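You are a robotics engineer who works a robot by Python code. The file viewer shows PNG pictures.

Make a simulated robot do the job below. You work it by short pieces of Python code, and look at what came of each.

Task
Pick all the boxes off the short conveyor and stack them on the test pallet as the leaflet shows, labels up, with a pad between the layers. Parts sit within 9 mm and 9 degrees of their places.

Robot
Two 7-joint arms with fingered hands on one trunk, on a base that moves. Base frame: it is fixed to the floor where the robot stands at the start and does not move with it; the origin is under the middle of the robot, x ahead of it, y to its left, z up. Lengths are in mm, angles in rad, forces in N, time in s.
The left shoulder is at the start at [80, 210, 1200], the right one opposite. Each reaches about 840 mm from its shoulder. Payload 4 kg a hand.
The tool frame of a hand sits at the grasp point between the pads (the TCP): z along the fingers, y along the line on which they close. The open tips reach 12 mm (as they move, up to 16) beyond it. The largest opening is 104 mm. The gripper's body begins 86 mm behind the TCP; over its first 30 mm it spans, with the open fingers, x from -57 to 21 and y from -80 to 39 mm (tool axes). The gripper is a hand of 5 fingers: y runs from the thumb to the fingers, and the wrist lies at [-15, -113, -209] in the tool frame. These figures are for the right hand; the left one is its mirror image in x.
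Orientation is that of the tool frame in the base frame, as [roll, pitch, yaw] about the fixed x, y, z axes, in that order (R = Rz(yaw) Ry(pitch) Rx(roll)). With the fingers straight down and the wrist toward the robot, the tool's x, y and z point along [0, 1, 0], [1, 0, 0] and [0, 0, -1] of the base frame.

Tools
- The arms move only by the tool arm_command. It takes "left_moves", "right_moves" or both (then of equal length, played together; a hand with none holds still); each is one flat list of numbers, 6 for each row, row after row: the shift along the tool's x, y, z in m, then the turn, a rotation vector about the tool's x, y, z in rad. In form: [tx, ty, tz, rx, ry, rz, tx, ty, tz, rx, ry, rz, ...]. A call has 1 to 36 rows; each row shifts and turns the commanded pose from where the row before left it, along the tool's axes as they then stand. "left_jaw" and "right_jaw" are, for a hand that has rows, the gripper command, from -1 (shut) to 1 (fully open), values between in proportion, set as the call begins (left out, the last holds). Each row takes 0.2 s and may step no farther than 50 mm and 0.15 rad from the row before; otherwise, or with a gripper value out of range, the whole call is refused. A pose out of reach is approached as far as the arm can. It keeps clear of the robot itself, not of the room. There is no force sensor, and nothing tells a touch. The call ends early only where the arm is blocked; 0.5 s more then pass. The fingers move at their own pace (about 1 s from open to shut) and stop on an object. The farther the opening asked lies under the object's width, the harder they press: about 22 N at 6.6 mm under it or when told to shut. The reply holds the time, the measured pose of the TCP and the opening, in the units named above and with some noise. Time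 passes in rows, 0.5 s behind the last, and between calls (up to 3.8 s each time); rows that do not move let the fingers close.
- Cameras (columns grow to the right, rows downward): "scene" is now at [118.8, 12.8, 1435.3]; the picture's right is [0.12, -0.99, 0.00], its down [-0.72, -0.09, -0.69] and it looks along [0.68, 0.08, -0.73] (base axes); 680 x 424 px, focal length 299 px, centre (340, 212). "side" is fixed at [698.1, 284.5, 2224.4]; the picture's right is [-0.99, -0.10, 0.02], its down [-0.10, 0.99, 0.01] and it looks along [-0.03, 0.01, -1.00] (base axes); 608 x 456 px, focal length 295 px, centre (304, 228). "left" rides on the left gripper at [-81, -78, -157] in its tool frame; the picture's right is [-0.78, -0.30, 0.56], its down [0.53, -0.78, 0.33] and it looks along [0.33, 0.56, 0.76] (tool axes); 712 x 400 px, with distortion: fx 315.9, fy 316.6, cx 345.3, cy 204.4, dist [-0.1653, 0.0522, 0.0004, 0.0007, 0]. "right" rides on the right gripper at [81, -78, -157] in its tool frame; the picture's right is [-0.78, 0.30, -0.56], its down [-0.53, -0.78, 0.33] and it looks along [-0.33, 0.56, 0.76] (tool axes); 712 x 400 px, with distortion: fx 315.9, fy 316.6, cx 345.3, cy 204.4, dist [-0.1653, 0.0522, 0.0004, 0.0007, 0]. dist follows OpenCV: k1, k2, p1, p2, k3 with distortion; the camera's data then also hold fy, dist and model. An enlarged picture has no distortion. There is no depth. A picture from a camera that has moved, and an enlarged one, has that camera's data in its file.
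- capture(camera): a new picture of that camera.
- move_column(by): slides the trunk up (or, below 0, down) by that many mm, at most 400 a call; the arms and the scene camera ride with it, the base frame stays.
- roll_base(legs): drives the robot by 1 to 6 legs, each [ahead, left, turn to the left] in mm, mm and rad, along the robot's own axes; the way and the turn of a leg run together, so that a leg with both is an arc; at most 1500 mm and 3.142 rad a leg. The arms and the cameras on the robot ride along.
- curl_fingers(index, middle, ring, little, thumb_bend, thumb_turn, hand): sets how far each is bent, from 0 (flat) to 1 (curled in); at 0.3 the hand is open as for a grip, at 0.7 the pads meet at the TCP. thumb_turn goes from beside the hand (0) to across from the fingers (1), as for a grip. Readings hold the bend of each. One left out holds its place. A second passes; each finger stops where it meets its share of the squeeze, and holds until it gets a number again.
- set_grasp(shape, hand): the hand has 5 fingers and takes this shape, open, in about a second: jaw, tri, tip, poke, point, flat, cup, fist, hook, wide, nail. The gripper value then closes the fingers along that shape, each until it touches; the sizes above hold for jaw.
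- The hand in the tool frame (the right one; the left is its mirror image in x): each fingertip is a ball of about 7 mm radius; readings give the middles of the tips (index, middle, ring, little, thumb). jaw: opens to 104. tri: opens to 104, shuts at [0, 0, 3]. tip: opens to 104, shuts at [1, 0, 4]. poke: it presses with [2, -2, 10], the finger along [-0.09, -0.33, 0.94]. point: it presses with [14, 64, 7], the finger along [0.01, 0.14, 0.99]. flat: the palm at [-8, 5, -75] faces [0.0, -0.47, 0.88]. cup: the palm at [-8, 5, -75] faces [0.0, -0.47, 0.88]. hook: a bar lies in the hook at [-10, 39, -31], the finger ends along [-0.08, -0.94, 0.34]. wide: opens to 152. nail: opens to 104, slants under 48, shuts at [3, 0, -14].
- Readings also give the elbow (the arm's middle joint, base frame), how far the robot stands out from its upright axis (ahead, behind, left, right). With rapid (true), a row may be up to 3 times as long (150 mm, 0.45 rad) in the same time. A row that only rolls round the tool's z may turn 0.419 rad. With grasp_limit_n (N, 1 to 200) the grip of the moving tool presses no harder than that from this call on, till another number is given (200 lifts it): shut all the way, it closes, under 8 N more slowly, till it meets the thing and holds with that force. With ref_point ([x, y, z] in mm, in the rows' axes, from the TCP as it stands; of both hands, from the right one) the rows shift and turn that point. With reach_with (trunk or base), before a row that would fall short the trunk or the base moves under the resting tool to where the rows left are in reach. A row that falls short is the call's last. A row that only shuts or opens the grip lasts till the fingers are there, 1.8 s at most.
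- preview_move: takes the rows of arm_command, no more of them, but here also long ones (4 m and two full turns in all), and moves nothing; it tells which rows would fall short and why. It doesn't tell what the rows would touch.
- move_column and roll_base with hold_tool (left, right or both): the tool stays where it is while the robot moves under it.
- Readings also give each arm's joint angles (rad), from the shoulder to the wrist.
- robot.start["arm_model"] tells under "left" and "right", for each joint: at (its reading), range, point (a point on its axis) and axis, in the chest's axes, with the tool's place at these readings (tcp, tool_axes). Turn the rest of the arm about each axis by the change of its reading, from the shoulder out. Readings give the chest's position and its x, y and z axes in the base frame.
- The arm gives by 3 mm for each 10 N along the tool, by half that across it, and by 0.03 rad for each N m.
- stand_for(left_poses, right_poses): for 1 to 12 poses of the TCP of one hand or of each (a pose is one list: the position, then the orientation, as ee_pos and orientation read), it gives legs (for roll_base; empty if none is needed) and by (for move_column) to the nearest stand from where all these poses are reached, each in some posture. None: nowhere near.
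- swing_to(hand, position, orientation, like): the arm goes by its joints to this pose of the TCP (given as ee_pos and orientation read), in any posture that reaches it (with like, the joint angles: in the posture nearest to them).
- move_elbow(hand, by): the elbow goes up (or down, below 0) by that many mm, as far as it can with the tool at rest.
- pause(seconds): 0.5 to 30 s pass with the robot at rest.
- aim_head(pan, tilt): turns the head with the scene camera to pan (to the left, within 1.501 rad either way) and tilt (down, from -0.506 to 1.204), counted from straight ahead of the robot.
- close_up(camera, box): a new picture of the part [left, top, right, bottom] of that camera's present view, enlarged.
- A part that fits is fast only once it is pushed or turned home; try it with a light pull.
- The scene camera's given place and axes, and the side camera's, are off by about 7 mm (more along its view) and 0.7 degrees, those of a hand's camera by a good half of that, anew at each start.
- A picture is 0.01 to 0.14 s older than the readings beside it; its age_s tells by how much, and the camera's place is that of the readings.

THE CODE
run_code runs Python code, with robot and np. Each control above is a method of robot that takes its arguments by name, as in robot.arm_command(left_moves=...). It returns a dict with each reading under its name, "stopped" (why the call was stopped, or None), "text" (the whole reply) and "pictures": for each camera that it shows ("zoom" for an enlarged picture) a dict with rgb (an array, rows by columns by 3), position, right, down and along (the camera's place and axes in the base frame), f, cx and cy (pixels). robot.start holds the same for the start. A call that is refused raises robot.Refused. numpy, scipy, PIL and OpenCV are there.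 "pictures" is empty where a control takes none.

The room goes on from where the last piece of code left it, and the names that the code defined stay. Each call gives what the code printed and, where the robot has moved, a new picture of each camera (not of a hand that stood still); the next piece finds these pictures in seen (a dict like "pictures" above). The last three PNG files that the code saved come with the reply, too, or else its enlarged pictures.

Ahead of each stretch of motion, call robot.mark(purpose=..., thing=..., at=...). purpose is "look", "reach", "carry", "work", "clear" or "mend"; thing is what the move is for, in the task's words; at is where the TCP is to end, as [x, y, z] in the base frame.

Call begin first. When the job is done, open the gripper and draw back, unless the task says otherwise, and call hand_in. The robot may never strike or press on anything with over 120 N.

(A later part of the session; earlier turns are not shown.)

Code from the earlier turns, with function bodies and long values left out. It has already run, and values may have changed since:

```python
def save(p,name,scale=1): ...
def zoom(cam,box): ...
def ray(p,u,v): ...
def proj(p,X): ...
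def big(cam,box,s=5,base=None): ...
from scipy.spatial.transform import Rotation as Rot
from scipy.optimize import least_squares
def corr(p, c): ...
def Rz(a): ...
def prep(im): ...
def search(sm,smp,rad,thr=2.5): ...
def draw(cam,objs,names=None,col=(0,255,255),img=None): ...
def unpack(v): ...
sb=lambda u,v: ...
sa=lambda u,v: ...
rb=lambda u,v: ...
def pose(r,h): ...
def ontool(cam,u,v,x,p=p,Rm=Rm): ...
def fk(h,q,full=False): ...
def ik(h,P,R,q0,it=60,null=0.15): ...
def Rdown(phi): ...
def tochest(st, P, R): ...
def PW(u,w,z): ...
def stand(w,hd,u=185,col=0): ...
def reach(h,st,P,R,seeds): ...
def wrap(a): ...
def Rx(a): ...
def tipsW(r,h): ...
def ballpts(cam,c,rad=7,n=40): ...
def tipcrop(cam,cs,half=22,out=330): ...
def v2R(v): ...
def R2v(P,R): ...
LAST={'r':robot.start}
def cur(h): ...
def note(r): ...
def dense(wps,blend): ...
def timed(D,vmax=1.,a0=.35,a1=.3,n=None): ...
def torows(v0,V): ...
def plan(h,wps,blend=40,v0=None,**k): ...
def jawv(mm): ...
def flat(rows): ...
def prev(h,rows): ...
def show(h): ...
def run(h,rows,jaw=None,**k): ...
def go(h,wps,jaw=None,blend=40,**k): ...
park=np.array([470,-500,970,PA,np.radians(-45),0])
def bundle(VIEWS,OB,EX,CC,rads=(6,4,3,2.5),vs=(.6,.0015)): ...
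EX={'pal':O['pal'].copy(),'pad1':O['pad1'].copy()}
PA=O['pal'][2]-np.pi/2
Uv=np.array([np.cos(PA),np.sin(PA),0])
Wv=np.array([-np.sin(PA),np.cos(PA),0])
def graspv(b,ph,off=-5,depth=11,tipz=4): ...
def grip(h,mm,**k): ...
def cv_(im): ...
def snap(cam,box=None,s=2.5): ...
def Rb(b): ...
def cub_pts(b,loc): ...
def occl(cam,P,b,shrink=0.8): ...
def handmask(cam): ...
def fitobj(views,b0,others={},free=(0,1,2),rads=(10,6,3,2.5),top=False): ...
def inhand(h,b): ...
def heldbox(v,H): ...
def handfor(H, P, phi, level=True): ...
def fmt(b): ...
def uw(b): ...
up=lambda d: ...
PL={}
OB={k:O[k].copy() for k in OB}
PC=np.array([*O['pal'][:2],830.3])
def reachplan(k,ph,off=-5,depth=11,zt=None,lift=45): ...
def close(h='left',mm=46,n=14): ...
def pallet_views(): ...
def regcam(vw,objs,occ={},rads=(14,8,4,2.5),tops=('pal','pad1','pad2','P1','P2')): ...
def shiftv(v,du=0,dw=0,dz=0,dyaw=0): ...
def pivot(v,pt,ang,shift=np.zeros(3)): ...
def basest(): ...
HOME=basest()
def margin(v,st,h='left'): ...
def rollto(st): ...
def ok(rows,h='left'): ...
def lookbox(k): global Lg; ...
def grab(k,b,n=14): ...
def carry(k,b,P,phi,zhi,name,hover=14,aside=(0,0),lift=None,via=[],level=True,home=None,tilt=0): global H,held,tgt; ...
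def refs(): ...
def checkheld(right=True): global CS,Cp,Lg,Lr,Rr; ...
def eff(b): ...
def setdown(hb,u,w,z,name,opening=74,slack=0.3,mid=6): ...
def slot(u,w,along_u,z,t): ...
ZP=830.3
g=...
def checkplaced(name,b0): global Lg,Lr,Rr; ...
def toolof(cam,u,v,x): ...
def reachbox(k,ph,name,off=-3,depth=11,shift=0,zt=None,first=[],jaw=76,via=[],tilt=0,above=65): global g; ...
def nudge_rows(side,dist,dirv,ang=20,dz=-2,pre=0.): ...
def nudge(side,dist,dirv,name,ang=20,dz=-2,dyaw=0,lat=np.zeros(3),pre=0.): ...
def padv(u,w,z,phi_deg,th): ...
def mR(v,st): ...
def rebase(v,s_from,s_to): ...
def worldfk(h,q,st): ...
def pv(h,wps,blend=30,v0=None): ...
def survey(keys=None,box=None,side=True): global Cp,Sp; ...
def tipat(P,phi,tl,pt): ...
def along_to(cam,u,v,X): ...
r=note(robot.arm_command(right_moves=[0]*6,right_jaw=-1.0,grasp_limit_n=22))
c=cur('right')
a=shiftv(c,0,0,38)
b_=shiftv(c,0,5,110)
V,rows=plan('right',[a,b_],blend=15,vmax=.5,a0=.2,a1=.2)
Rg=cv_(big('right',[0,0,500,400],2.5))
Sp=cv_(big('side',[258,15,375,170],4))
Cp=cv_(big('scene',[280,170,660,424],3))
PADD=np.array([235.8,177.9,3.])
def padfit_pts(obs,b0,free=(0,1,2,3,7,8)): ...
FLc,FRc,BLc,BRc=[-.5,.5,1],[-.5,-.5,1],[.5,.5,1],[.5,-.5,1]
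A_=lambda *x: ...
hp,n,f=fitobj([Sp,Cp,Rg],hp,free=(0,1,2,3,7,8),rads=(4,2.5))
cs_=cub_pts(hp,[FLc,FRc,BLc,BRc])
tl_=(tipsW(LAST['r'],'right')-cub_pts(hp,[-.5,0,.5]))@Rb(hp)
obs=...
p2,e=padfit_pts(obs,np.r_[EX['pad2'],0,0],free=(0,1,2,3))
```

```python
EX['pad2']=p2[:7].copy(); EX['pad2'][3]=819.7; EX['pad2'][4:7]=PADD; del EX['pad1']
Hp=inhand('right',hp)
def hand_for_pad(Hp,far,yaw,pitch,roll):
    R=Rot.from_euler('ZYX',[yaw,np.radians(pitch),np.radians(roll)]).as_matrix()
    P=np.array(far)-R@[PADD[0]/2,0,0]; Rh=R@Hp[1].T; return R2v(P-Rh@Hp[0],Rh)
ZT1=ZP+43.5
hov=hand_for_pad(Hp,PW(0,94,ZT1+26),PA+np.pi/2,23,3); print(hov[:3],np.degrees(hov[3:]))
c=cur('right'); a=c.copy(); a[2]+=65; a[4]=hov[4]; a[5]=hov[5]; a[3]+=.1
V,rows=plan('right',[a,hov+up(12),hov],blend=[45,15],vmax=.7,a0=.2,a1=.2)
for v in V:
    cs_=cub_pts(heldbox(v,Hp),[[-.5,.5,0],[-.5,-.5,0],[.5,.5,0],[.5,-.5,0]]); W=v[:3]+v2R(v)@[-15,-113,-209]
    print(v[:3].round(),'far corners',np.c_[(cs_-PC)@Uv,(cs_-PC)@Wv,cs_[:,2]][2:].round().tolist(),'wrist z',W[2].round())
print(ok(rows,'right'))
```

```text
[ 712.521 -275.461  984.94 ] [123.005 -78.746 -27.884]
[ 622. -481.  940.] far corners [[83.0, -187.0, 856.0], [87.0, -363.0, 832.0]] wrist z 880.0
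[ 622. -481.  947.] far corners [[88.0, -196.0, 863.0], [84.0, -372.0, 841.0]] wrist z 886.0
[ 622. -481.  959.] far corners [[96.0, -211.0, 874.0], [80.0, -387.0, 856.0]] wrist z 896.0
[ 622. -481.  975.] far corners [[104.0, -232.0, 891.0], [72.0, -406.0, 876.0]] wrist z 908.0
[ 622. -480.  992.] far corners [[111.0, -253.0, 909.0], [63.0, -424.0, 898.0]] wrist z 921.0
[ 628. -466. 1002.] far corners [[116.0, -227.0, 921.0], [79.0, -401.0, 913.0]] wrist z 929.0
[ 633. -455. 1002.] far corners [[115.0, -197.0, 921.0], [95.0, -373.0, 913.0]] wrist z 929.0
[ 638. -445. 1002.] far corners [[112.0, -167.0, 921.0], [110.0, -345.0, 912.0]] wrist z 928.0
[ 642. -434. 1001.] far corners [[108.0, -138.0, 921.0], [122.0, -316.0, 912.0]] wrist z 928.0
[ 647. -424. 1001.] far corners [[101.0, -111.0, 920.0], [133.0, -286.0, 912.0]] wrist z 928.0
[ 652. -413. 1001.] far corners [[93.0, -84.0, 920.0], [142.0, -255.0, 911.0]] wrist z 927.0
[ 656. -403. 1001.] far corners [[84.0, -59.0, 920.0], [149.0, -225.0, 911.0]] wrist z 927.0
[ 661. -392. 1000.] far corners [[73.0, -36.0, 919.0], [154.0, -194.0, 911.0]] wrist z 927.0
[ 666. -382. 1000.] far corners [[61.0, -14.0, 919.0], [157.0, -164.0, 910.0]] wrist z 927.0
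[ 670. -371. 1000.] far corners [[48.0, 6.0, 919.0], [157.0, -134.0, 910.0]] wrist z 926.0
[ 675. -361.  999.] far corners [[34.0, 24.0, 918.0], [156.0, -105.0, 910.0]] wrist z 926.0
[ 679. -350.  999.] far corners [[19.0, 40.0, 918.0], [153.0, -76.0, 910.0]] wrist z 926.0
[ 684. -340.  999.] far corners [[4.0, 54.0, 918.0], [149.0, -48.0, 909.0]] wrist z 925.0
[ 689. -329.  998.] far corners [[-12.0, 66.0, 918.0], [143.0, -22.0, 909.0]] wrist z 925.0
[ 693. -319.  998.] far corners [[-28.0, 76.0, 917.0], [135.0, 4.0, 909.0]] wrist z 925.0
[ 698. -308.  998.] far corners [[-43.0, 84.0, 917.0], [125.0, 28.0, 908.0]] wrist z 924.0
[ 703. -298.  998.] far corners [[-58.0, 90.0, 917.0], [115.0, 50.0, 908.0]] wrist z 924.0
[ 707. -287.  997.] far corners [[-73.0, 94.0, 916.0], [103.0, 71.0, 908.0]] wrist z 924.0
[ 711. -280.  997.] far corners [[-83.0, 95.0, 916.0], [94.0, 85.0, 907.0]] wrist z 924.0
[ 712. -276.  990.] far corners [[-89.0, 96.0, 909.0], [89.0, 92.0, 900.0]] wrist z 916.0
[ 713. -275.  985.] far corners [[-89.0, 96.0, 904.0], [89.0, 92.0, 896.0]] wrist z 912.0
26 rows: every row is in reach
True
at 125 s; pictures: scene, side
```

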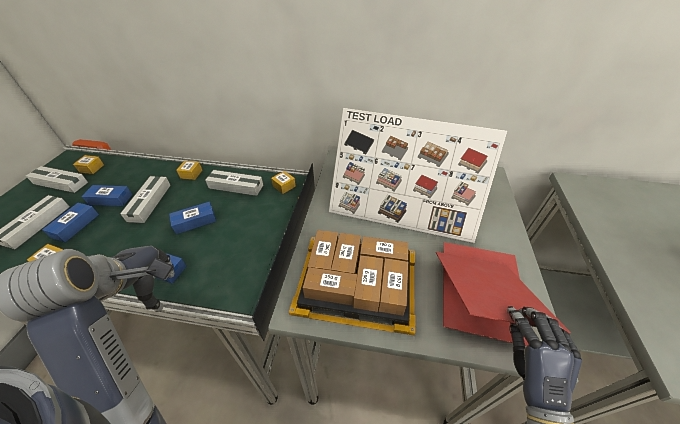

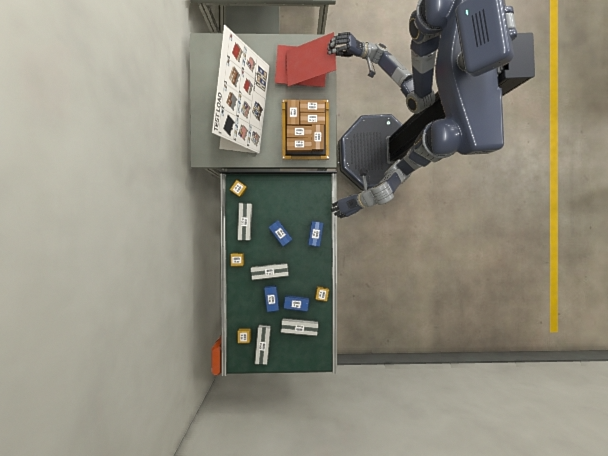

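```python
def padparam(v,Hp): return np.r_[v[:3],Rot.from_matrix(v2R(v)@Hp[1]).as_euler('ZYX')]
def frompad(x,Hp): return R2v(x[:3],Rot.from_euler('ZYX',x[3:]).as_matrix()@Hp[1].T)
def planpad(wps,Hp,blend=40,**k):
    c=cur('right'); X=timed(dense([padparam(c,Hp)]+list(wps),blend),**k); V=np.array([frompad(x,Hp) for x in X]); return V,torows(c,V)
def padtrace(V,Hp,step=2):
    for v in V[::-1][::step][::-1]:
        cs_=cub_pts(heldbox(v,Hp),[[.5,.5,0],[.5,-.5,0]]); W=v[:3]+v2R(v)@[-15,-113,-209]
        print(v[:3].round(),'far corners',np.c_[(cs_-PC)@Uv,(cs_-PC)@Wv,cs_[:,2]].round().tolist(),'wrist z',W[2].round())
x0=padparam(cur('right'),Hp); xh=padparam(hov,Hp); xa=x0.copy(); xa[2]=1002; xa[4:]=xh[4:]; xa[3]+=.08
V,rows=planpad([xa,xh+up(12),xh],Hp,blend=[40,15],vmax=.75,a0=.2,a1=.2); padtrace(V,Hp)
if ok(rows,'right'):
    run('right',rows); show('right'); print(LAST['r']['right_fingertips'])
def seepad(b0,cams_=('side','scene','right'),free=(0,1,2,3,7,8),rads=(14,8,4,2.5)):
    global Sp,Cp,Rg
    Sp=cv_(big('side',[262,50,360,175],4)); Cp=cv_(big('scene',[260,170,560,400],3)); Rg=cv_(big('right',[0,0,500,400],2))
    vs=[{'side':Sp,'scene':Cp,'right':Rg}[k] for k in cams_]
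    b,n,f=fitobj(vs,b0,free=free,rads=rads,top=True); print('pred',uw(b0));print('seen',uw(b),n,f)
    cs_=cub_pts(b,[[-.5,.5,0],[-.5,-.5,0],[.5,.5,0],[.5,-.5,0]]); print(np.c_[(cs_-PC)@Uv,(cs_-PC)@Wv,cs_[:,2]])
    print('tips in pad frame\n',(tipsW(LAST['r'],'right')-cub_pts(b,[-.5,0,.5]))@Rb(b))
    save(draw(Rg,{'p':b}),'a.png',.8); save(draw(Sp,{'p':b}),'b.png',1.6); save(draw(Cp,{'p':b}),'c.png'); return b
hp=seepad(heldbox(cur('right'),Hp),cams_=('side','scene'))
```

```text
[ 622. -481.  943.] far corners [[81.0, -182.0, 859.0], [89.0, -358.0, 836.0]] wrist z 882.0
[ 622. -480.  981.] far corners [[75.0, -170.0, 899.0], [99.0, -345.0, 885.0]] wrist z 911.0
[ 632. -457. 1001.] far corners [[62.0, -118.0, 921.0], [119.0, -286.0, 912.0]] wrist z 928.0
[ 646. -427. 1001.] far corners [[43.0, -61.0, 920.0], [134.0, -214.0, 911.0]] wrist z 927.0
[ 659. -396. 1000.] far corners [[20.0, -12.0, 919.0], [139.0, -144.0, 910.0]] wrist z 927.0
[ 673. -366.  999.] far corners [[-7.0, 29.0, 918.0], [137.0, -76.0, 910.0]] wrist z 926.0
[ 686. -336.  998.] far corners [[-35.0, 60.0, 918.0], [126.0, -13.0, 909.0]] wrist z 925.0
[ 699. -305.  998.] far corners [[-63.0, 82.0, 917.0], [110.0, 43.0, 908.0]] wrist z 924.0
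[ 710. -281.  997.] far corners [[-84.0, 94.0, 916.0], [93.0, 84.0, 907.0]] wrist z 923.0
[ 713. -275.  985.] far corners [[-89.0, 96.0, 904.0], [89.0, 92.0, 896.0]] wrist z 912.0
19 rows: every row is in reach
right t 130.1 [ 713.5 -274.9  985.8] [122.67 -78.83 -27.64] w 1.9 q [0.469, 0.627, -0.527, 0.822, 2.33, -1.724, -1.798] elb [456.5, -523.1, 948.6]
[[5.6, 5.8, 4.5], [-9.9, 6.5, 3.1], [-27.3, 2.7, 1.1], [-42.0, 3.8, -12.9], [-0.4, -5.9, 1.3]]
pred u 1.1 w -14.0 z 946.8 dyaw -0.1 tilt 3.1 22.9
seen u 5.9 w -13.9 z 946.0 dyaw -1.2 tilt 3.5 21.7 540 0.86
[[ -85.089 -119.592  994.517]
 [  92.364 -127.237  984.505]
 [ -80.563   99.502  907.462]
 [  96.89    91.858  897.449]]
tips in pad frame
 [[ 24.735   3.464   8.892]
 [ 22.931 -11.771  11.6  ]
 [ 21.419 -29.567  10.115]
 [  7.214 -44.105  10.521]
 [ 23.869  -4.262  -2.184]]
at 130 s; pictures: scene, right, side, a.png, b.png, c.png
```

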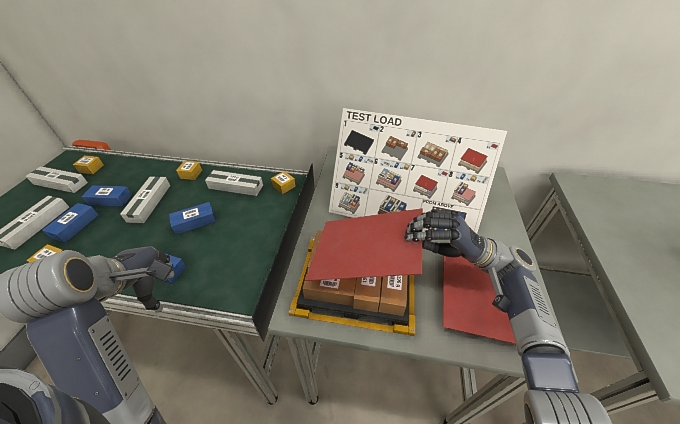

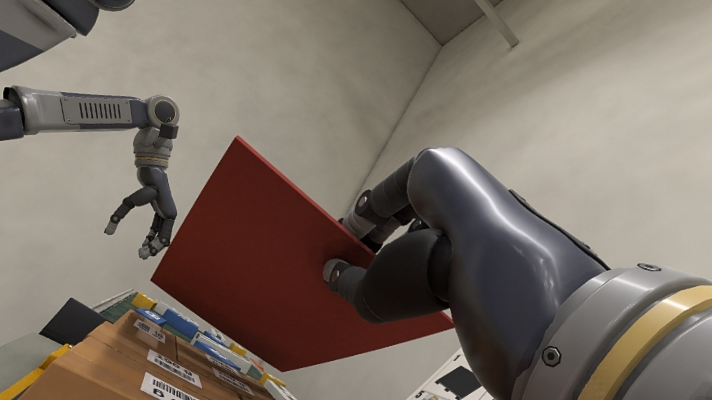

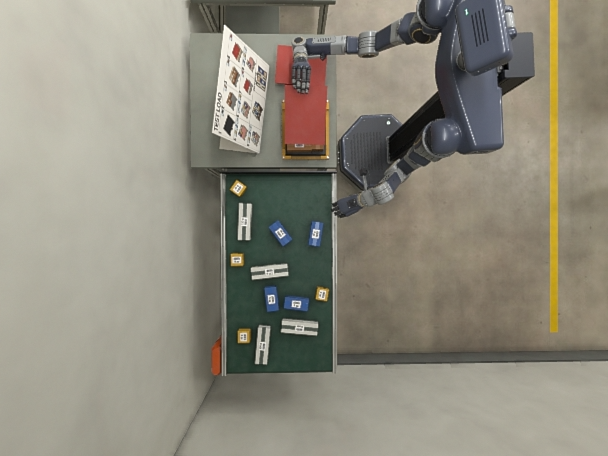

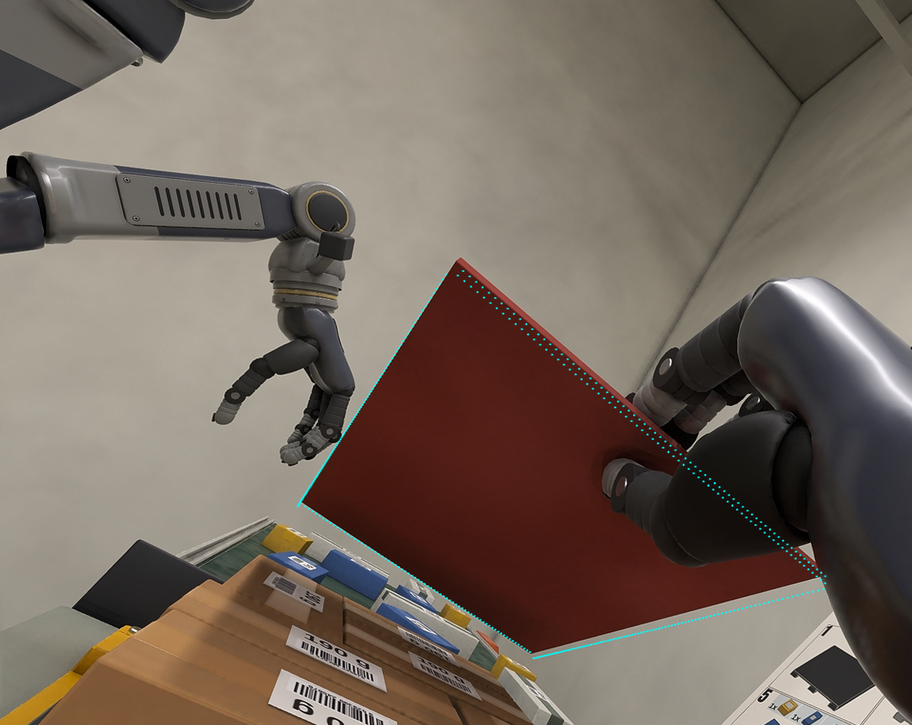

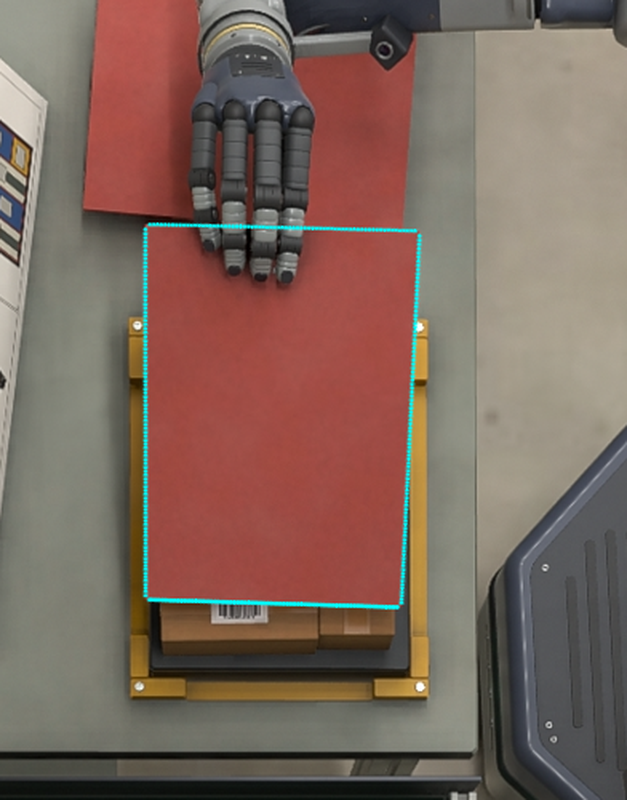

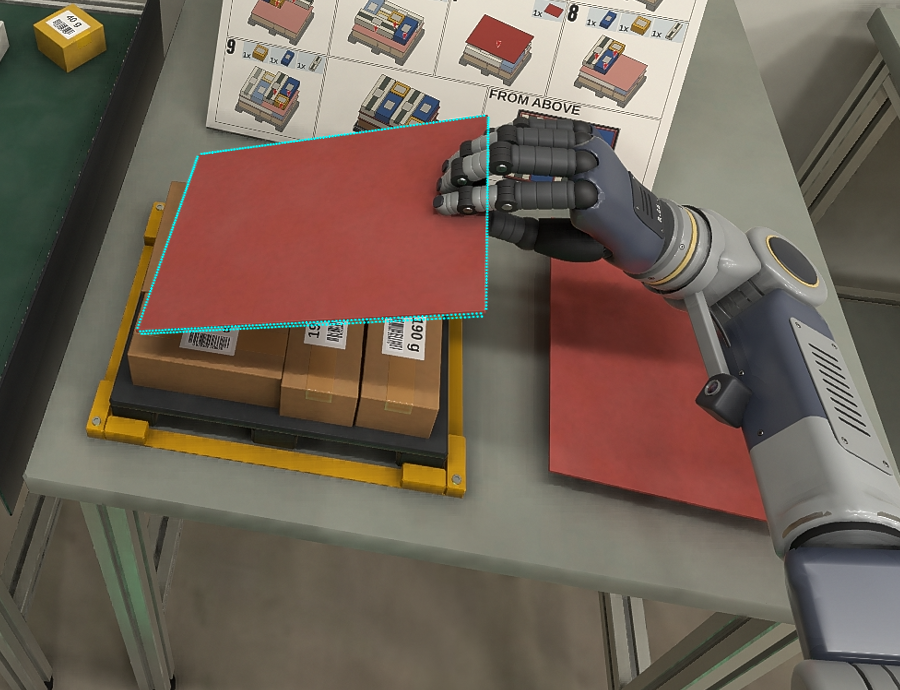

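```python
def laypad(hp,ZT,farw,thend,uaim=0,high=2.):
    Hp=inhand('right',hp); c=cur('right'); ft=np.array(LAST['r']['right_fingertips'])
    pin=(ft[:2].mean(0)+ft[4])/2; pw=c[:3]+v2R(c)@pin; loc=(pw-cub_pts(hp,[.5,0,0])[0])@Rb(hp); print('pinch from far edge',loc)
    a0=np.degrees(hp[8]); r0=np.degrees(hp[7])
    land=hand_for_pad(Hp,PW(uaim,farw,ZT+1),PA+np.pi/2,a0,min(r0,2.))
    V1,rows1=planpad([padparam(land,Hp)],Hp,vmax=.3,a0=.15,a1=.1)
    Rend=v2R(padv(0,0,0,90,thend)); R0_=v2R(land); dr=Rot.from_matrix(Rend@R0_.T).as_rotvec(); V2=[]
    n=8
    for i in range(1,n+1):
        s_=(1-np.cos(np.pi*i/n))/2; a_=np.radians(a0*(1-s_))
        Rp=Rot.from_euler('ZYX',[PA+np.pi/2,a_,0]).as_matrix(); P=PW(uaim,farw,ZT+1)+Rp@loc+[0,0,(high-1)*s_]
        Rh=Rot.from_rotvec(dr*s_).as_matrix()@R0_; V2.append(R2v(P-Rh@pin,Rh))
    return rows1,torows(land,V2),np.array(V2)
rows1,rows2,V2=laypad(hp,ZT1,94,33,uaim=-.5)
print(V2[-1][:3],(V2[-1][:3]-PC)@Wv,np.degrees(V2[-1][3:]))
if ok(np.vstack([rows1,rows2]),'right'):
    run('right',rows1); show('right')
    run('right',rows2,grasp_limit_n=8); show('right'); print(LAST['r']['right_fingertips'])
    hp=seepad(np.r_[PW(0,-24,0)[:2],PA+np.pi/2,ZT1+1,PADD,0,0],cams_=('side','scene'))
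```

```text
pinch from far edge [-211.949   -4.208    5.531]
[ 710.432 -293.529  882.615] -120.15549538595985 [ 95.77 -57.     0.  ]
13 rows: every row is in reach
right t 131.5 [ 709.7 -279.2  956.7] [129.2  -78.06 -32.68] w 2.0 q [0.44, 0.654, -0.524, 0.684, 2.314, -1.82, -1.897] elb [465.6, -519.6, 948.8]
right t 133.6 [ 711.4 -296.1  882.9] [ 96.27 -57.33  -0.53] w 5.0 q [0.6, 0.642, -0.681, 0.798, 2.025, -1.663, -1.801] elb [448.7, -546.3, 953.1]
[[5.9, 7.0, 4.4], [-10.4, 8.0, 2.5], [-27.0, 4.4, 0.9], [-42.3, 4.3, -12.8], [-1.4, -13.3, 2.6]]
pred u 0.0 w -24.0 z 874.8 dyaw 0.0 tilt 0.0 0.0
seen u 0.1 w -25.4 z 875.1 dyaw 0.6 tilt 0.1 0.3 550 0.91
[[ -87.574 -144.211  875.869]
 [  90.315 -142.296  875.41 ]
 [ -90.114   91.573  874.714]
 [  87.775   93.487  874.255]]
tips in pad frame
 [[ 27.91    3.884   9.375]
 [ 26.68  -12.39   11.36 ]
 [ 23.236 -28.972   9.302]
 [ 11.463 -44.102  16.671]
 [ 15.443  -3.414  -6.747]]
at 134 s; pictures: scene, right, side, a.png, b.png, c.png
```

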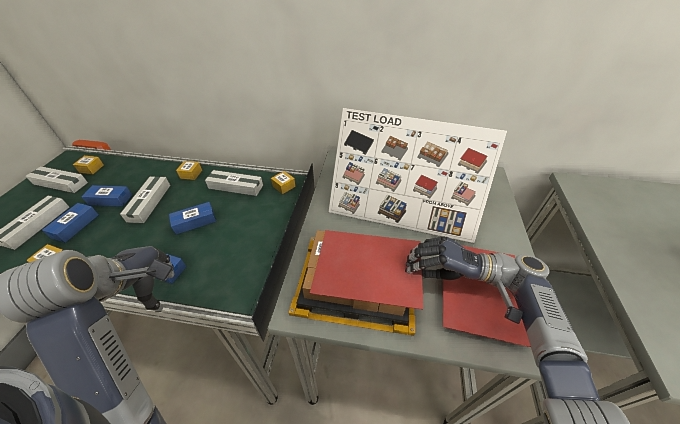

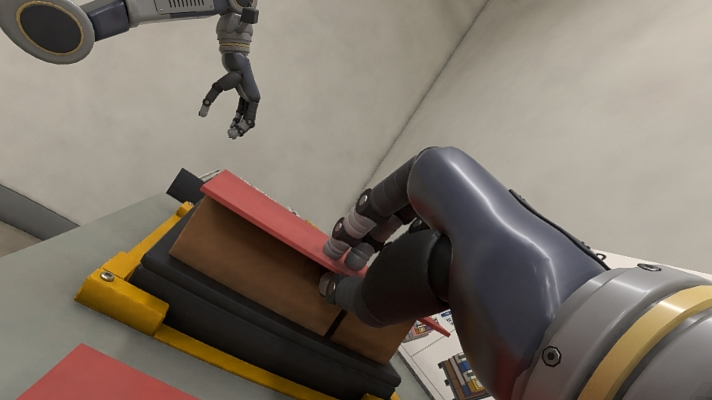

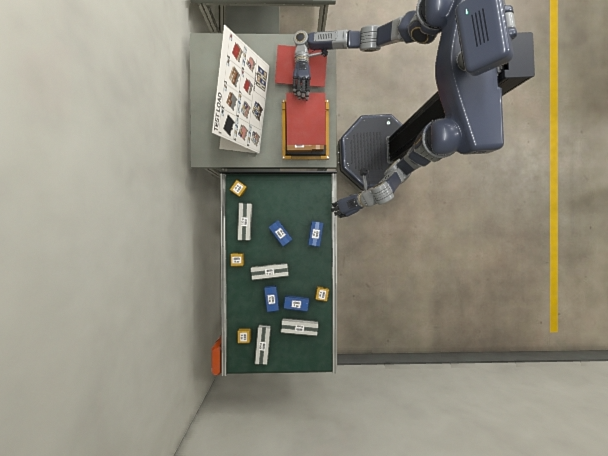

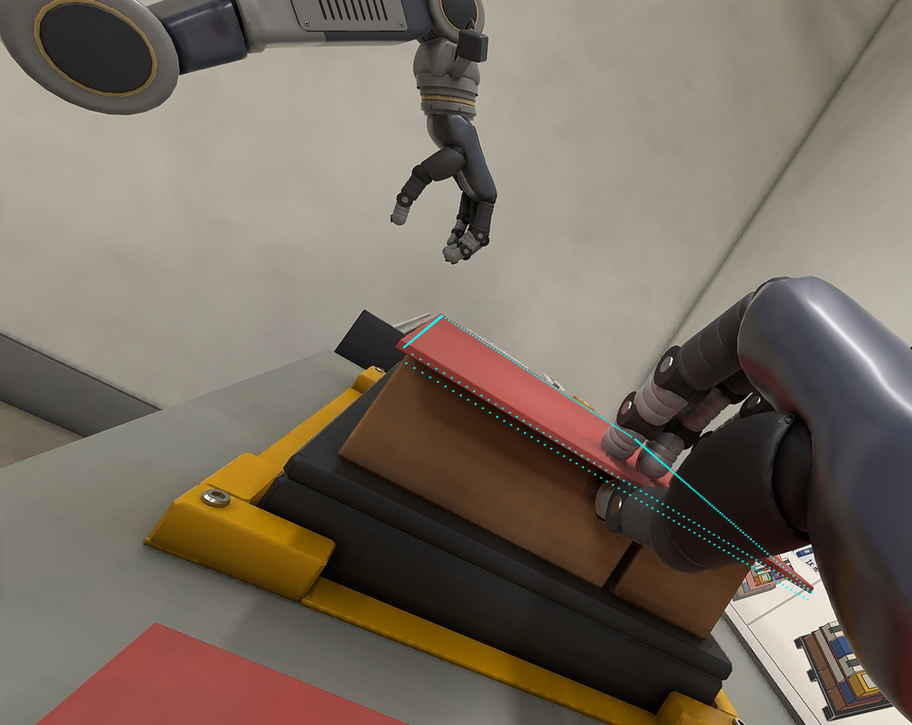

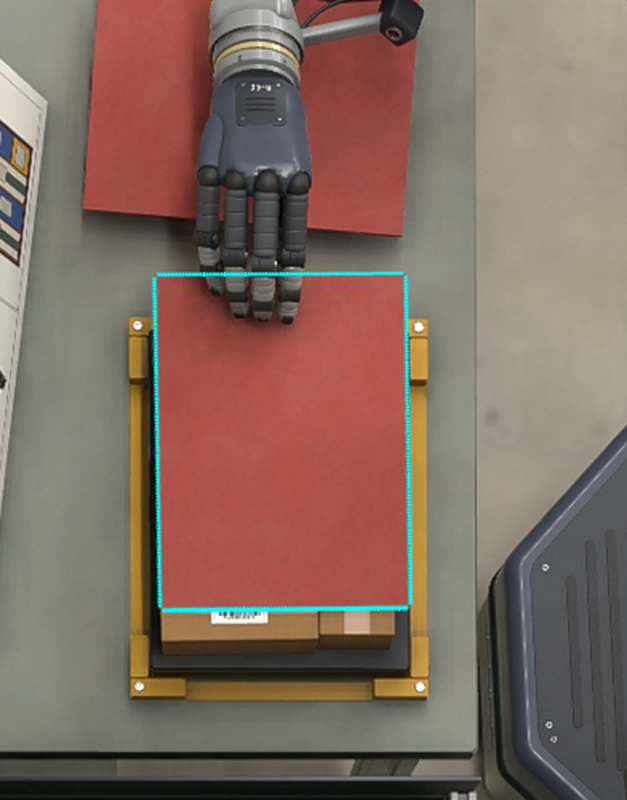

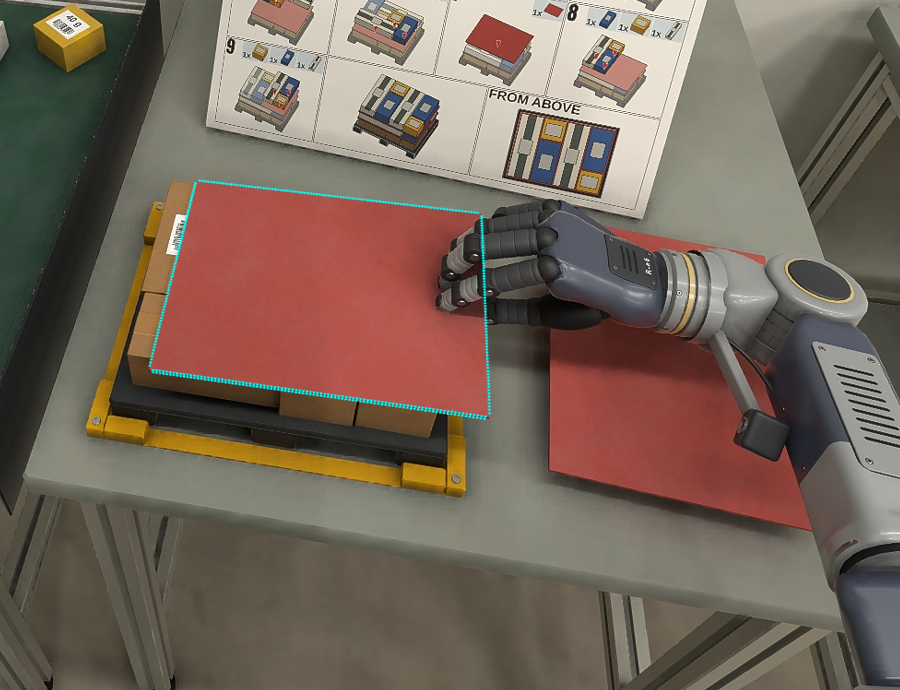

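```python
robot.mark(purpose='clear',thing='first pad',at=list(map(float,shiftv(cur('right'),0,-26,11)[:3])))
r=note(robot.arm_command(right_moves=[0]*6,right_jaw=jawv(22),grasp_limit_n=22)); show('right'); print(r['right_fingertips'])
c=cur('right'); th=tipsW(r,'right')[4]; d_=th-PC; print('thumb',d_@Uv,d_@Wv,th[2])
t=shiftv(c,-.5-d_@Uv,(-143.3-8.5-5)-d_@Wv,ZT1+1.5+1.0-th[2]); m=t.copy(); m[2]=c[2]; m=shiftv(m,0,1)
V,rows=plan('right',[m,t],blend=5,vmax=.25,a0=.15,a1=.12); run('right',rows); show('right')
hp=seepad(hp,cams_=('side','scene'),free=(0,1,2),rads=(6,3,2.5))
th=tipsW(LAST['r'],'right')[4]; d_=th-PC; print('thumb',d_@Uv,d_@Wv,th[2])
Rg=cv_(big('right',[160,150,480,400],3)); b_,n,f=fitobj([Rg],hp,free=(0,1,3),rads=(12,6,3),top=True); print('pad as the hand sees it',uw(b_),n,f); save(draw(Rg,{'p':b_}),'a.png')
```

```text
right t 134.9 [ 711.6 -295.7  882.6] [ 96.06 -57.1   -0.21] w 20.0 q [0.6, 0.642, -0.681, 0.799, 2.021, -1.66, -1.796] elb [448.7, -546.3, 953.1]
[[6.3, 17.9, 3.8], [-10.5, 17.1, 4.2], [-27.0, 19.6, 0.3], [-42.8, 20.8, -11.8], [0.7, -19.9, 3.0]]
thumb 2.7292867831768284 -130.7246345963137 864.2605980164434
right t 136.3 [ 708.7 -322.9  893.4] [ 96.02 -57.1   -0.11] w 20.0 q [0.658, 0.651, -0.665, 0.826, 2.007, -1.716, -1.756] elb [449.8, -552.6, 950.4]
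pred u 0.1 w -25.4 z 875.1 dyaw 0.6 tilt 0.1 0.3
seen u -0.4 w -24.0 z 875.1 dyaw 0.3 tilt 0.1 0.3 551 0.93
[[ -88.651 -142.394  875.869]
 [  89.245 -141.349  875.41 ]
 [ -90.039   93.399  874.714]
 [  87.857   94.444  874.255]]
tips in pad frame
 [[  5.465   8.936  29.224]
 [  5.32   -7.866  28.394]
 [  3.333 -24.345  32.661]
 [ -6.259 -40.09   40.25 ]
 [-15.602   3.288  -2.163]]
thumb -2.9004705520630765 -157.49600275533038 875.0612705085802
pad as the hand sees it u -0.7 w -49.7 z 879.9 dyaw 0.3 tilt 0.1 0.3 208 0.75
at 136 s; pictures: scene, right, side, b.png, c.png, a.png
```

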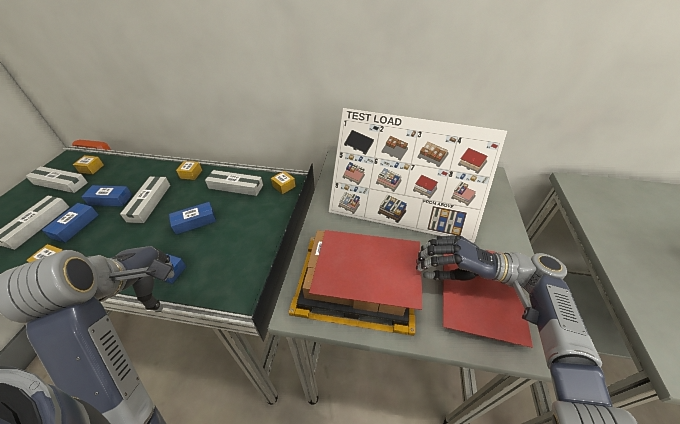

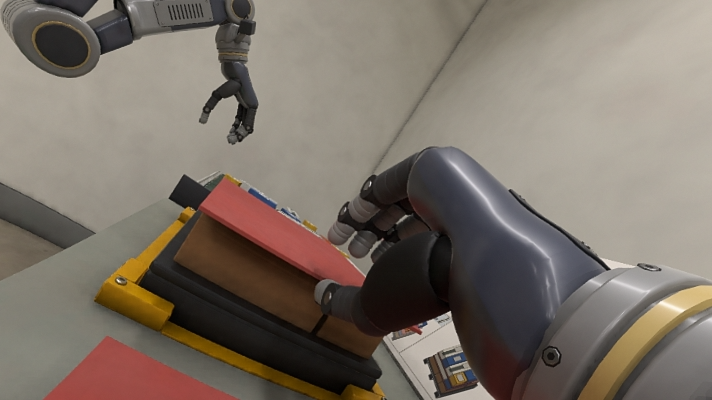

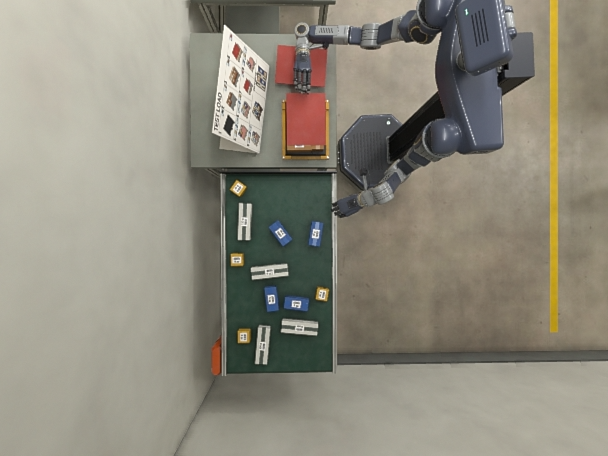

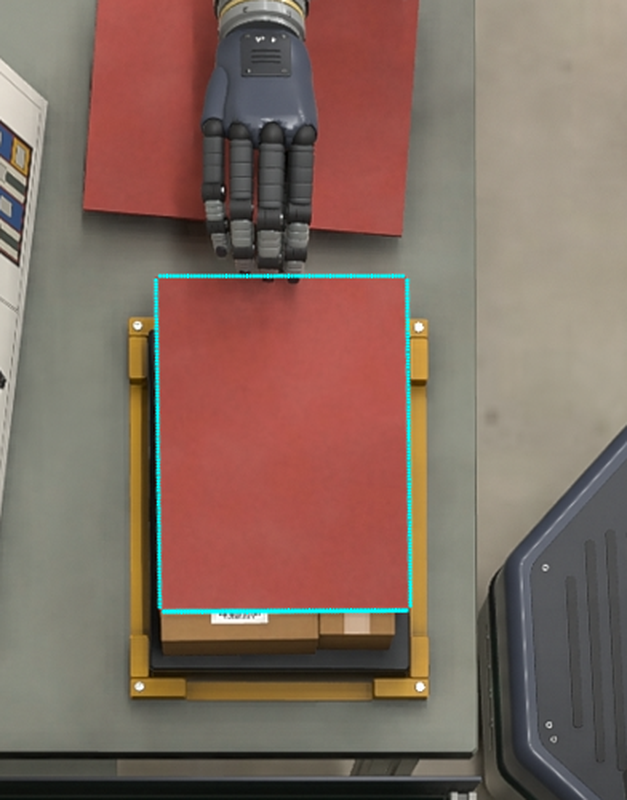

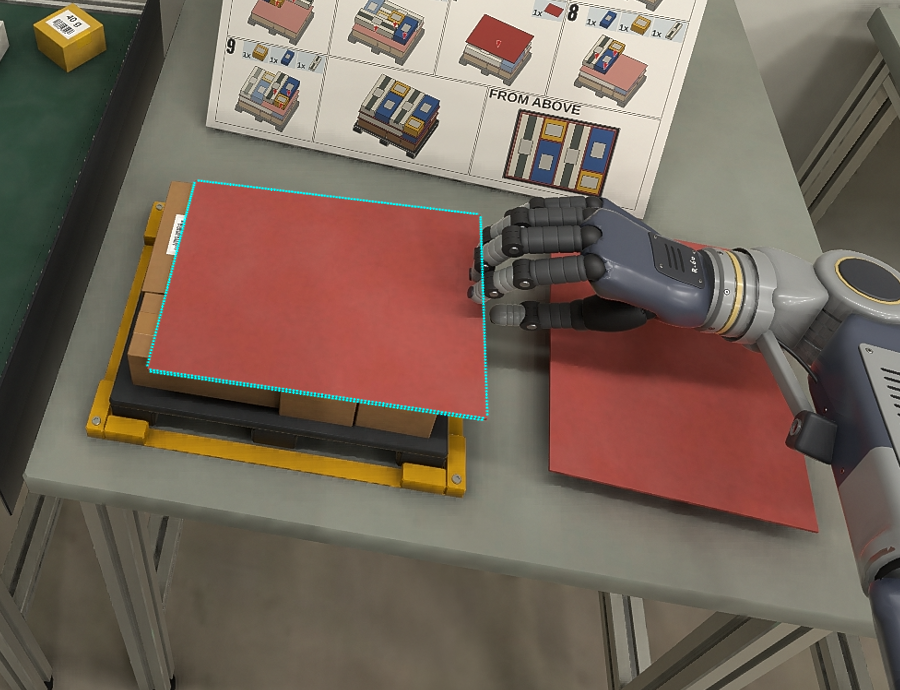

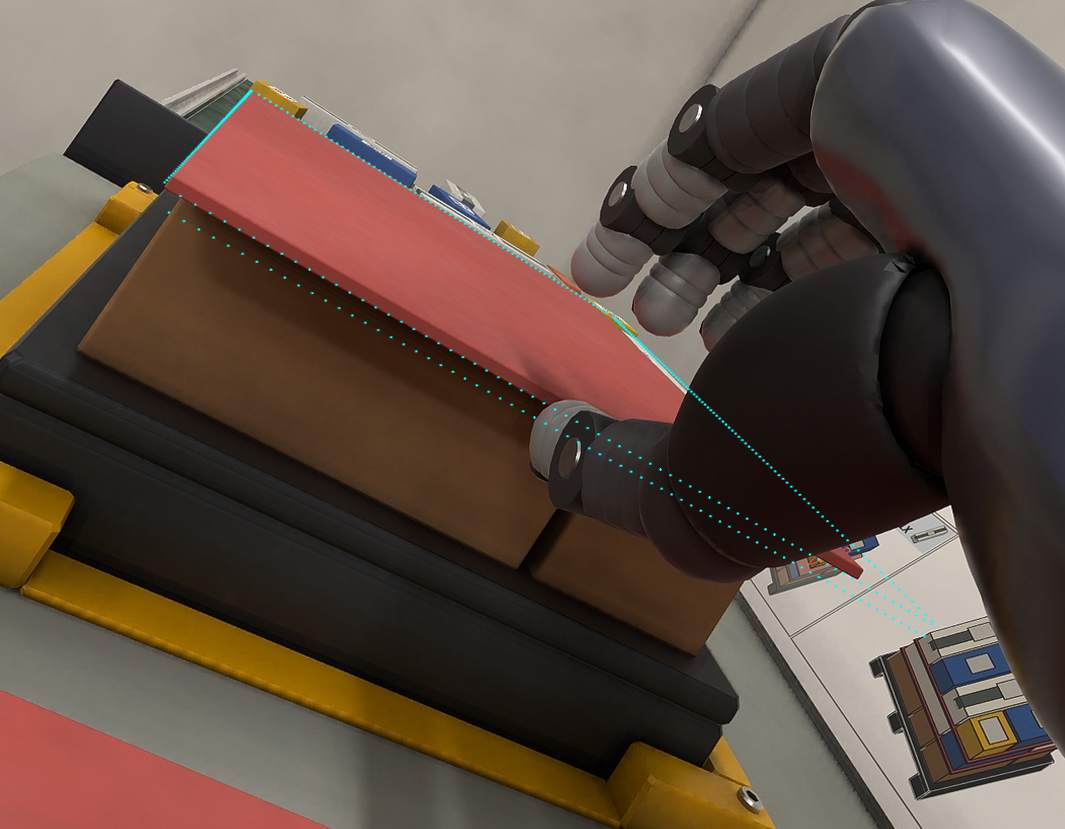

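```python
def onw(cam,u,v,w):
    o,d=ray(cam,u,v); X=o+d*(w-(o-PC)@Wv)/(d@Wv); return np.array([(X-PC)@Uv,w,X[2]])
for w in(-141.5,-144):
    print(w,[onw(Rg,u,v,w).round(1) for u,v in((168,183),(166,190),(500,371),(500,389),(860,578))])
th=tipsW(LAST['r'],'right')[4]; print(proj(Rg,th), ballpts(Rg,th,8,8).round())
im=Rg['rgb'][300:520,420:700].copy(); save((255*(im/255.)**.7).astype(np.uint8),'a.png',3)
```

```text
-141.5 [array([ -89.2, -141.5,  879. ]), array([ -88.8, -141.5,  877.8]), array([ -17.8, -141.5,  879.2]), array([ -15.6, -141.5,  876.1]), array([  87.3, -141.5,  878.9])]
-144 [array([ -89.1, -144. ,  879.5]), array([ -88.7, -144. ,  878.3]), array([ -18.7, -144. ,  879.7]), array([ -16.5, -144. ,  876.6]), array([  85. , -144. ,  879.4])]
[[566.81  454.268]] [[601. 480.]
 [573. 498.]
 [542. 490.]
 [525. 462.]
 [533. 429.]
 [560. 412.]
 [591. 419.]
 [608. 447.]]
at 136 s; pictures: a.png
```

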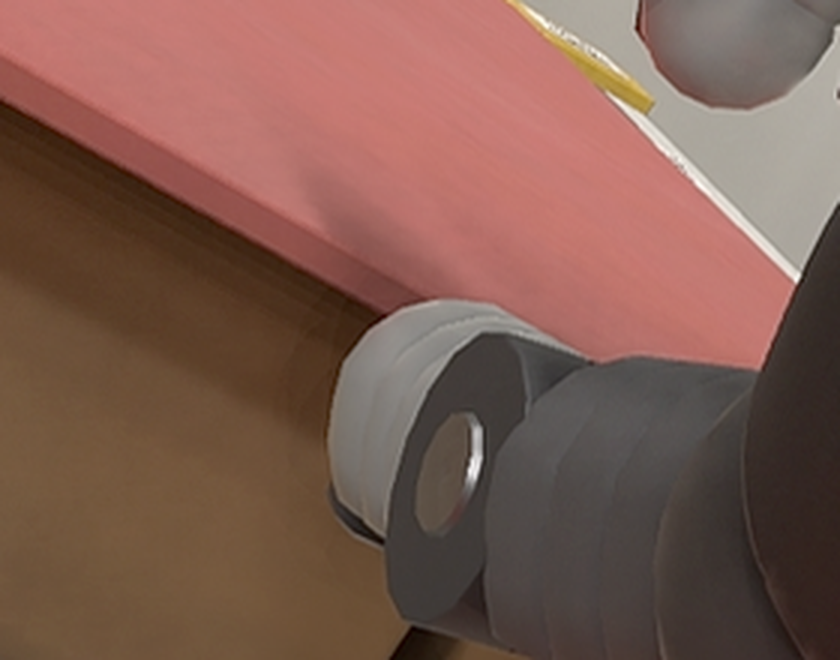

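```python
c=cur('right'); m=shiftv(c,1.5,4,2.0); t=shiftv(c,1.5,30.8,2.0)
robot.mark(purpose='work',thing='first pad (nudge into its place)',at=list(map(float,t[:3])))
V,rows=plan('right',[m,t],blend=2,vmax=.14,a0=.1,a1=.06); run('right',rows); show('right'); print(cur('right')-t)
hp=seepad(np.r_[PW(0,-1,0)[:2],PA+np.pi/2,ZT1+.5,PADD,0,0],cams_=('side','scene'),free=(0,1,2,3),rads=(14,8,3,2.5))
```

```text
right t 138.0 [ 706.7 -291.   896.7] [ 96.06 -57.1   -0.21] w 20.0 q [0.606, 0.621, -0.658, 0.876, 2.0, -1.648, -1.738] elb [445.4, -545.0, 945.0]
[-0.396  1.105  1.3    0.001  0.    -0.002]
pred u -0.0 w -1.0 z 874.3 dyaw 0.0 tilt 0.0 0.0
seen u -0.4 w 0.8 z 874.4 dyaw 0.5 tilt 0.0 0.0 552 0.95
[[ -88.408 -117.803  874.372]
 [  89.486 -116.33   874.372]
 [ -90.359  117.989  874.372]
 [  87.535  119.462  874.372]]
tips in pad frame
 [[ 12.768   7.81   33.78 ]
 [ 12.562  -8.991  32.925]
 [ 10.54  -25.47   37.175]
 [  0.932 -41.193  44.787]
 [ -8.471   2.283   2.488]]
at 138 s; pictures: scene, right, side, a.png, b.png, c.png
```

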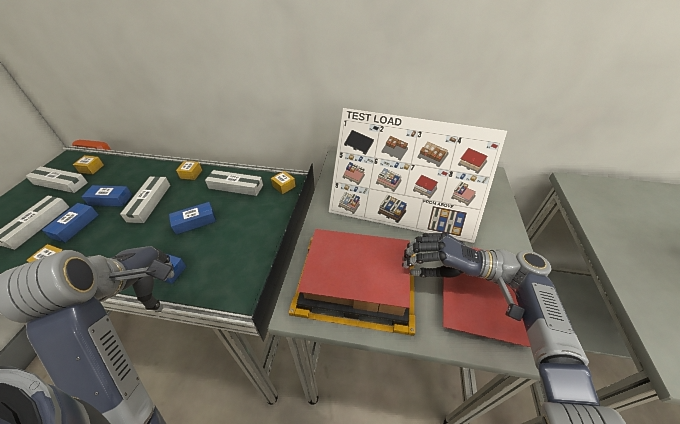

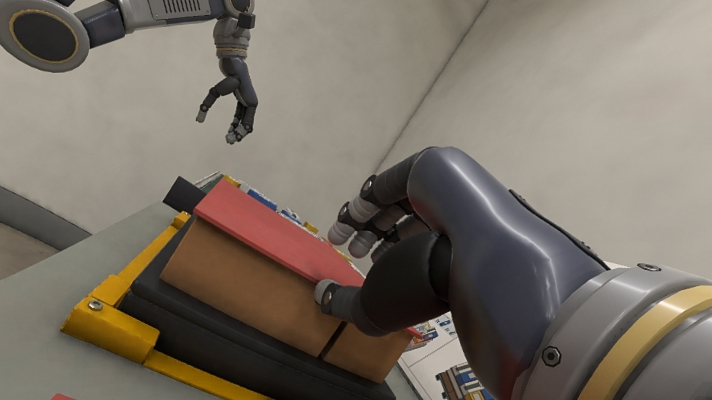

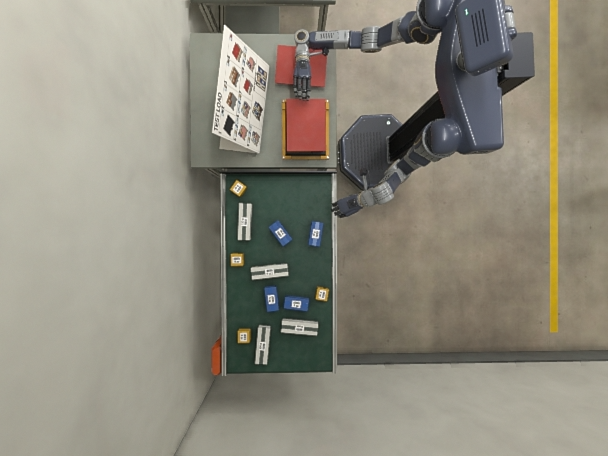

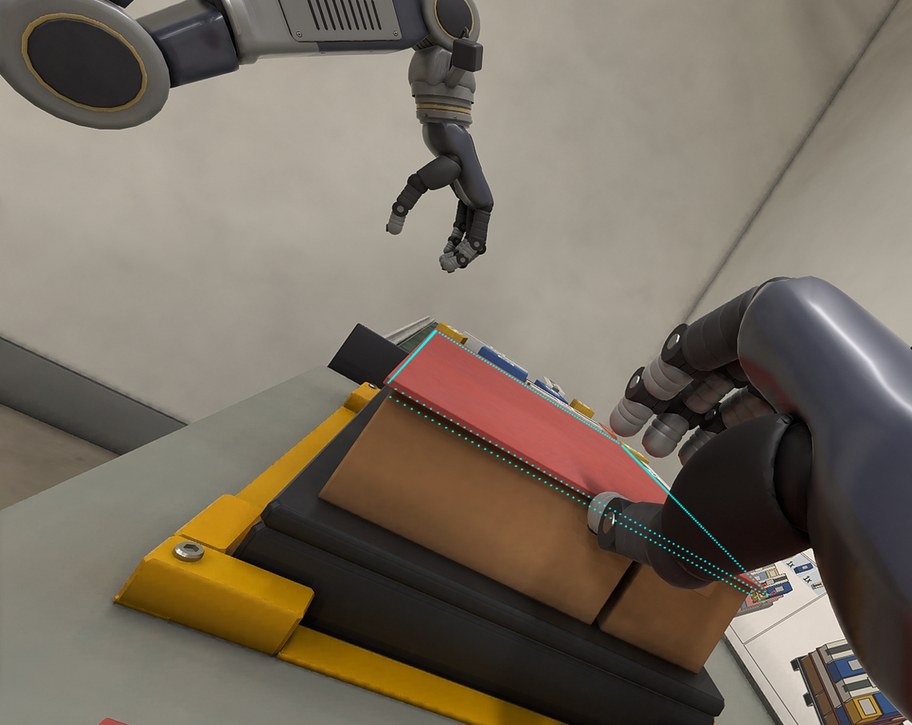

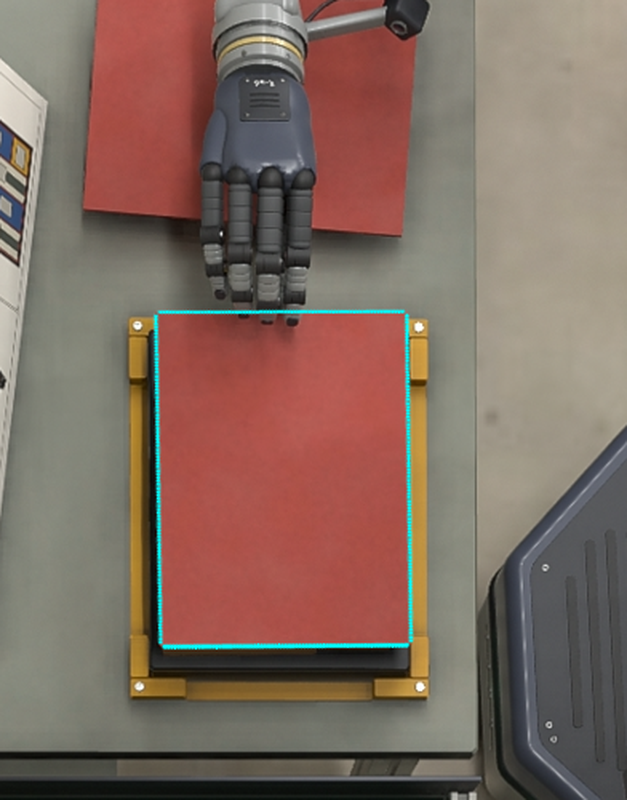

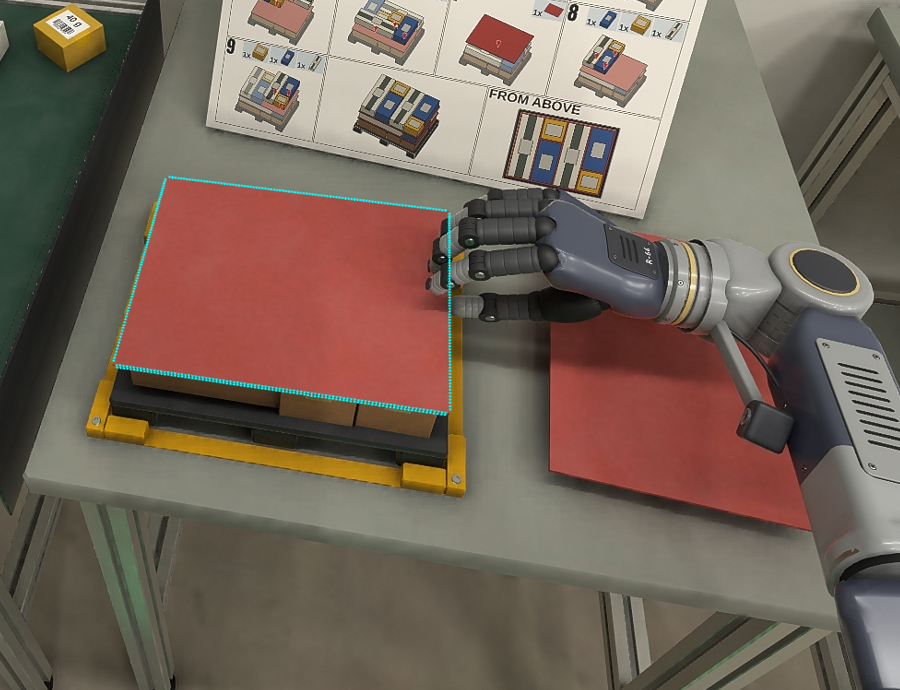

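```python
L1P={k:v.copy() for k,v in PL.items()}
PL['P1']=hp[:7].copy(); Z2=877.3
c=cur('right'); parkP=rebase(park,HOME,basest()); print(parkP)
V,rows=plan('right',[shiftv(c,0,-25,3),shiftv(c,0,-70,45),parkP],blend=[12,40])
if ok(rows,'right'):
    robot.mark(purpose='clear',thing='first pad',at=list(map(float,parkP[:3])))
    run('right',rows); show('right')
    robot.mark(purpose='reach',thing='first yellow box',at=[983.,139.,827.])
    rollto(HOME); show('left'); show('right')
    def reachfree(k,ph,name,off=-3,depth=11,jaw=76,via=[],above=60):
        global g
        b=OB[k]; opts=[wrap(b[2]+i*np.pi/2) for i in (range(4) if k[:2]=='ye' else (1,3))]
        ph=min(opts,key=lambda a:abs(wrap(a-np.radians(ph)))); g=graspv(b,ph,off,depth)
        V,rows=plan('left',via+[g+up(above),g],blend=40,a1=.22)
        if not ok(rows): return
        robot.mark(purpose='reach',thing=name,at=list(map(float,g[:3])))
        run('left',rows,jaw=jaw); show('left'); print('err',cur('left')-g); return lookbox(k)
    bb=reachfree('ye1',-30,'first yellow box',off=-6)
```

```text
[ 677.898 -558.378  970.       0.589   -0.785    0.   ]
13 rows: every row is in reach
right t 141.1 [ 677.6 -558.   969.3] [ 33.64 -44.9    0.24] w 20.0 q [1.429, 0.192, -0.435, 1.798, 1.466, -1.477, -1.148] elb [311.0, -501.2, 902.9]
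base [180.5   -22.4    -0.351   0.7  ]
left t 143.3 [659.1 220.8 933.1] [-2.34  0.09 -0.46] w 57.3 q [1.009, 0.246, -0.286, 2.185, 0.321, -1.799, -0.229] elb [368.6, 189.6, 906.0]
right t 143.3 [ 466.  -503.7  970.4] [  5.51 -44.84   0.16] w 20.0 q [1.429, 0.194, -0.435, 1.798, 1.468, -1.478, -1.148] elb [168.5, -281.6, 901.2]
12 rows: every row is in reach
left t 146.6 [979.3 131.8 827.5] [-30.64  -0.15  -0.11] w 78.2 q [0.497, 1.115, -0.295, 0.361, 0.691, -0.941, -0.742] elb [585.8, 195.4, 1055.4]
err [-1.053 -1.218  0.871 -0.004 -0.003 -0.002]
ye1 xy 984.3 137.8 z 799.2 yaw 149.4 tilt 0.0 0.0 100 0.57 moved [ 0.91 -0.36 -0.  ] in tool [ 7.7  1.2 -6.1]
at 147 s; pictures: scene, right, left, side, a.png
```

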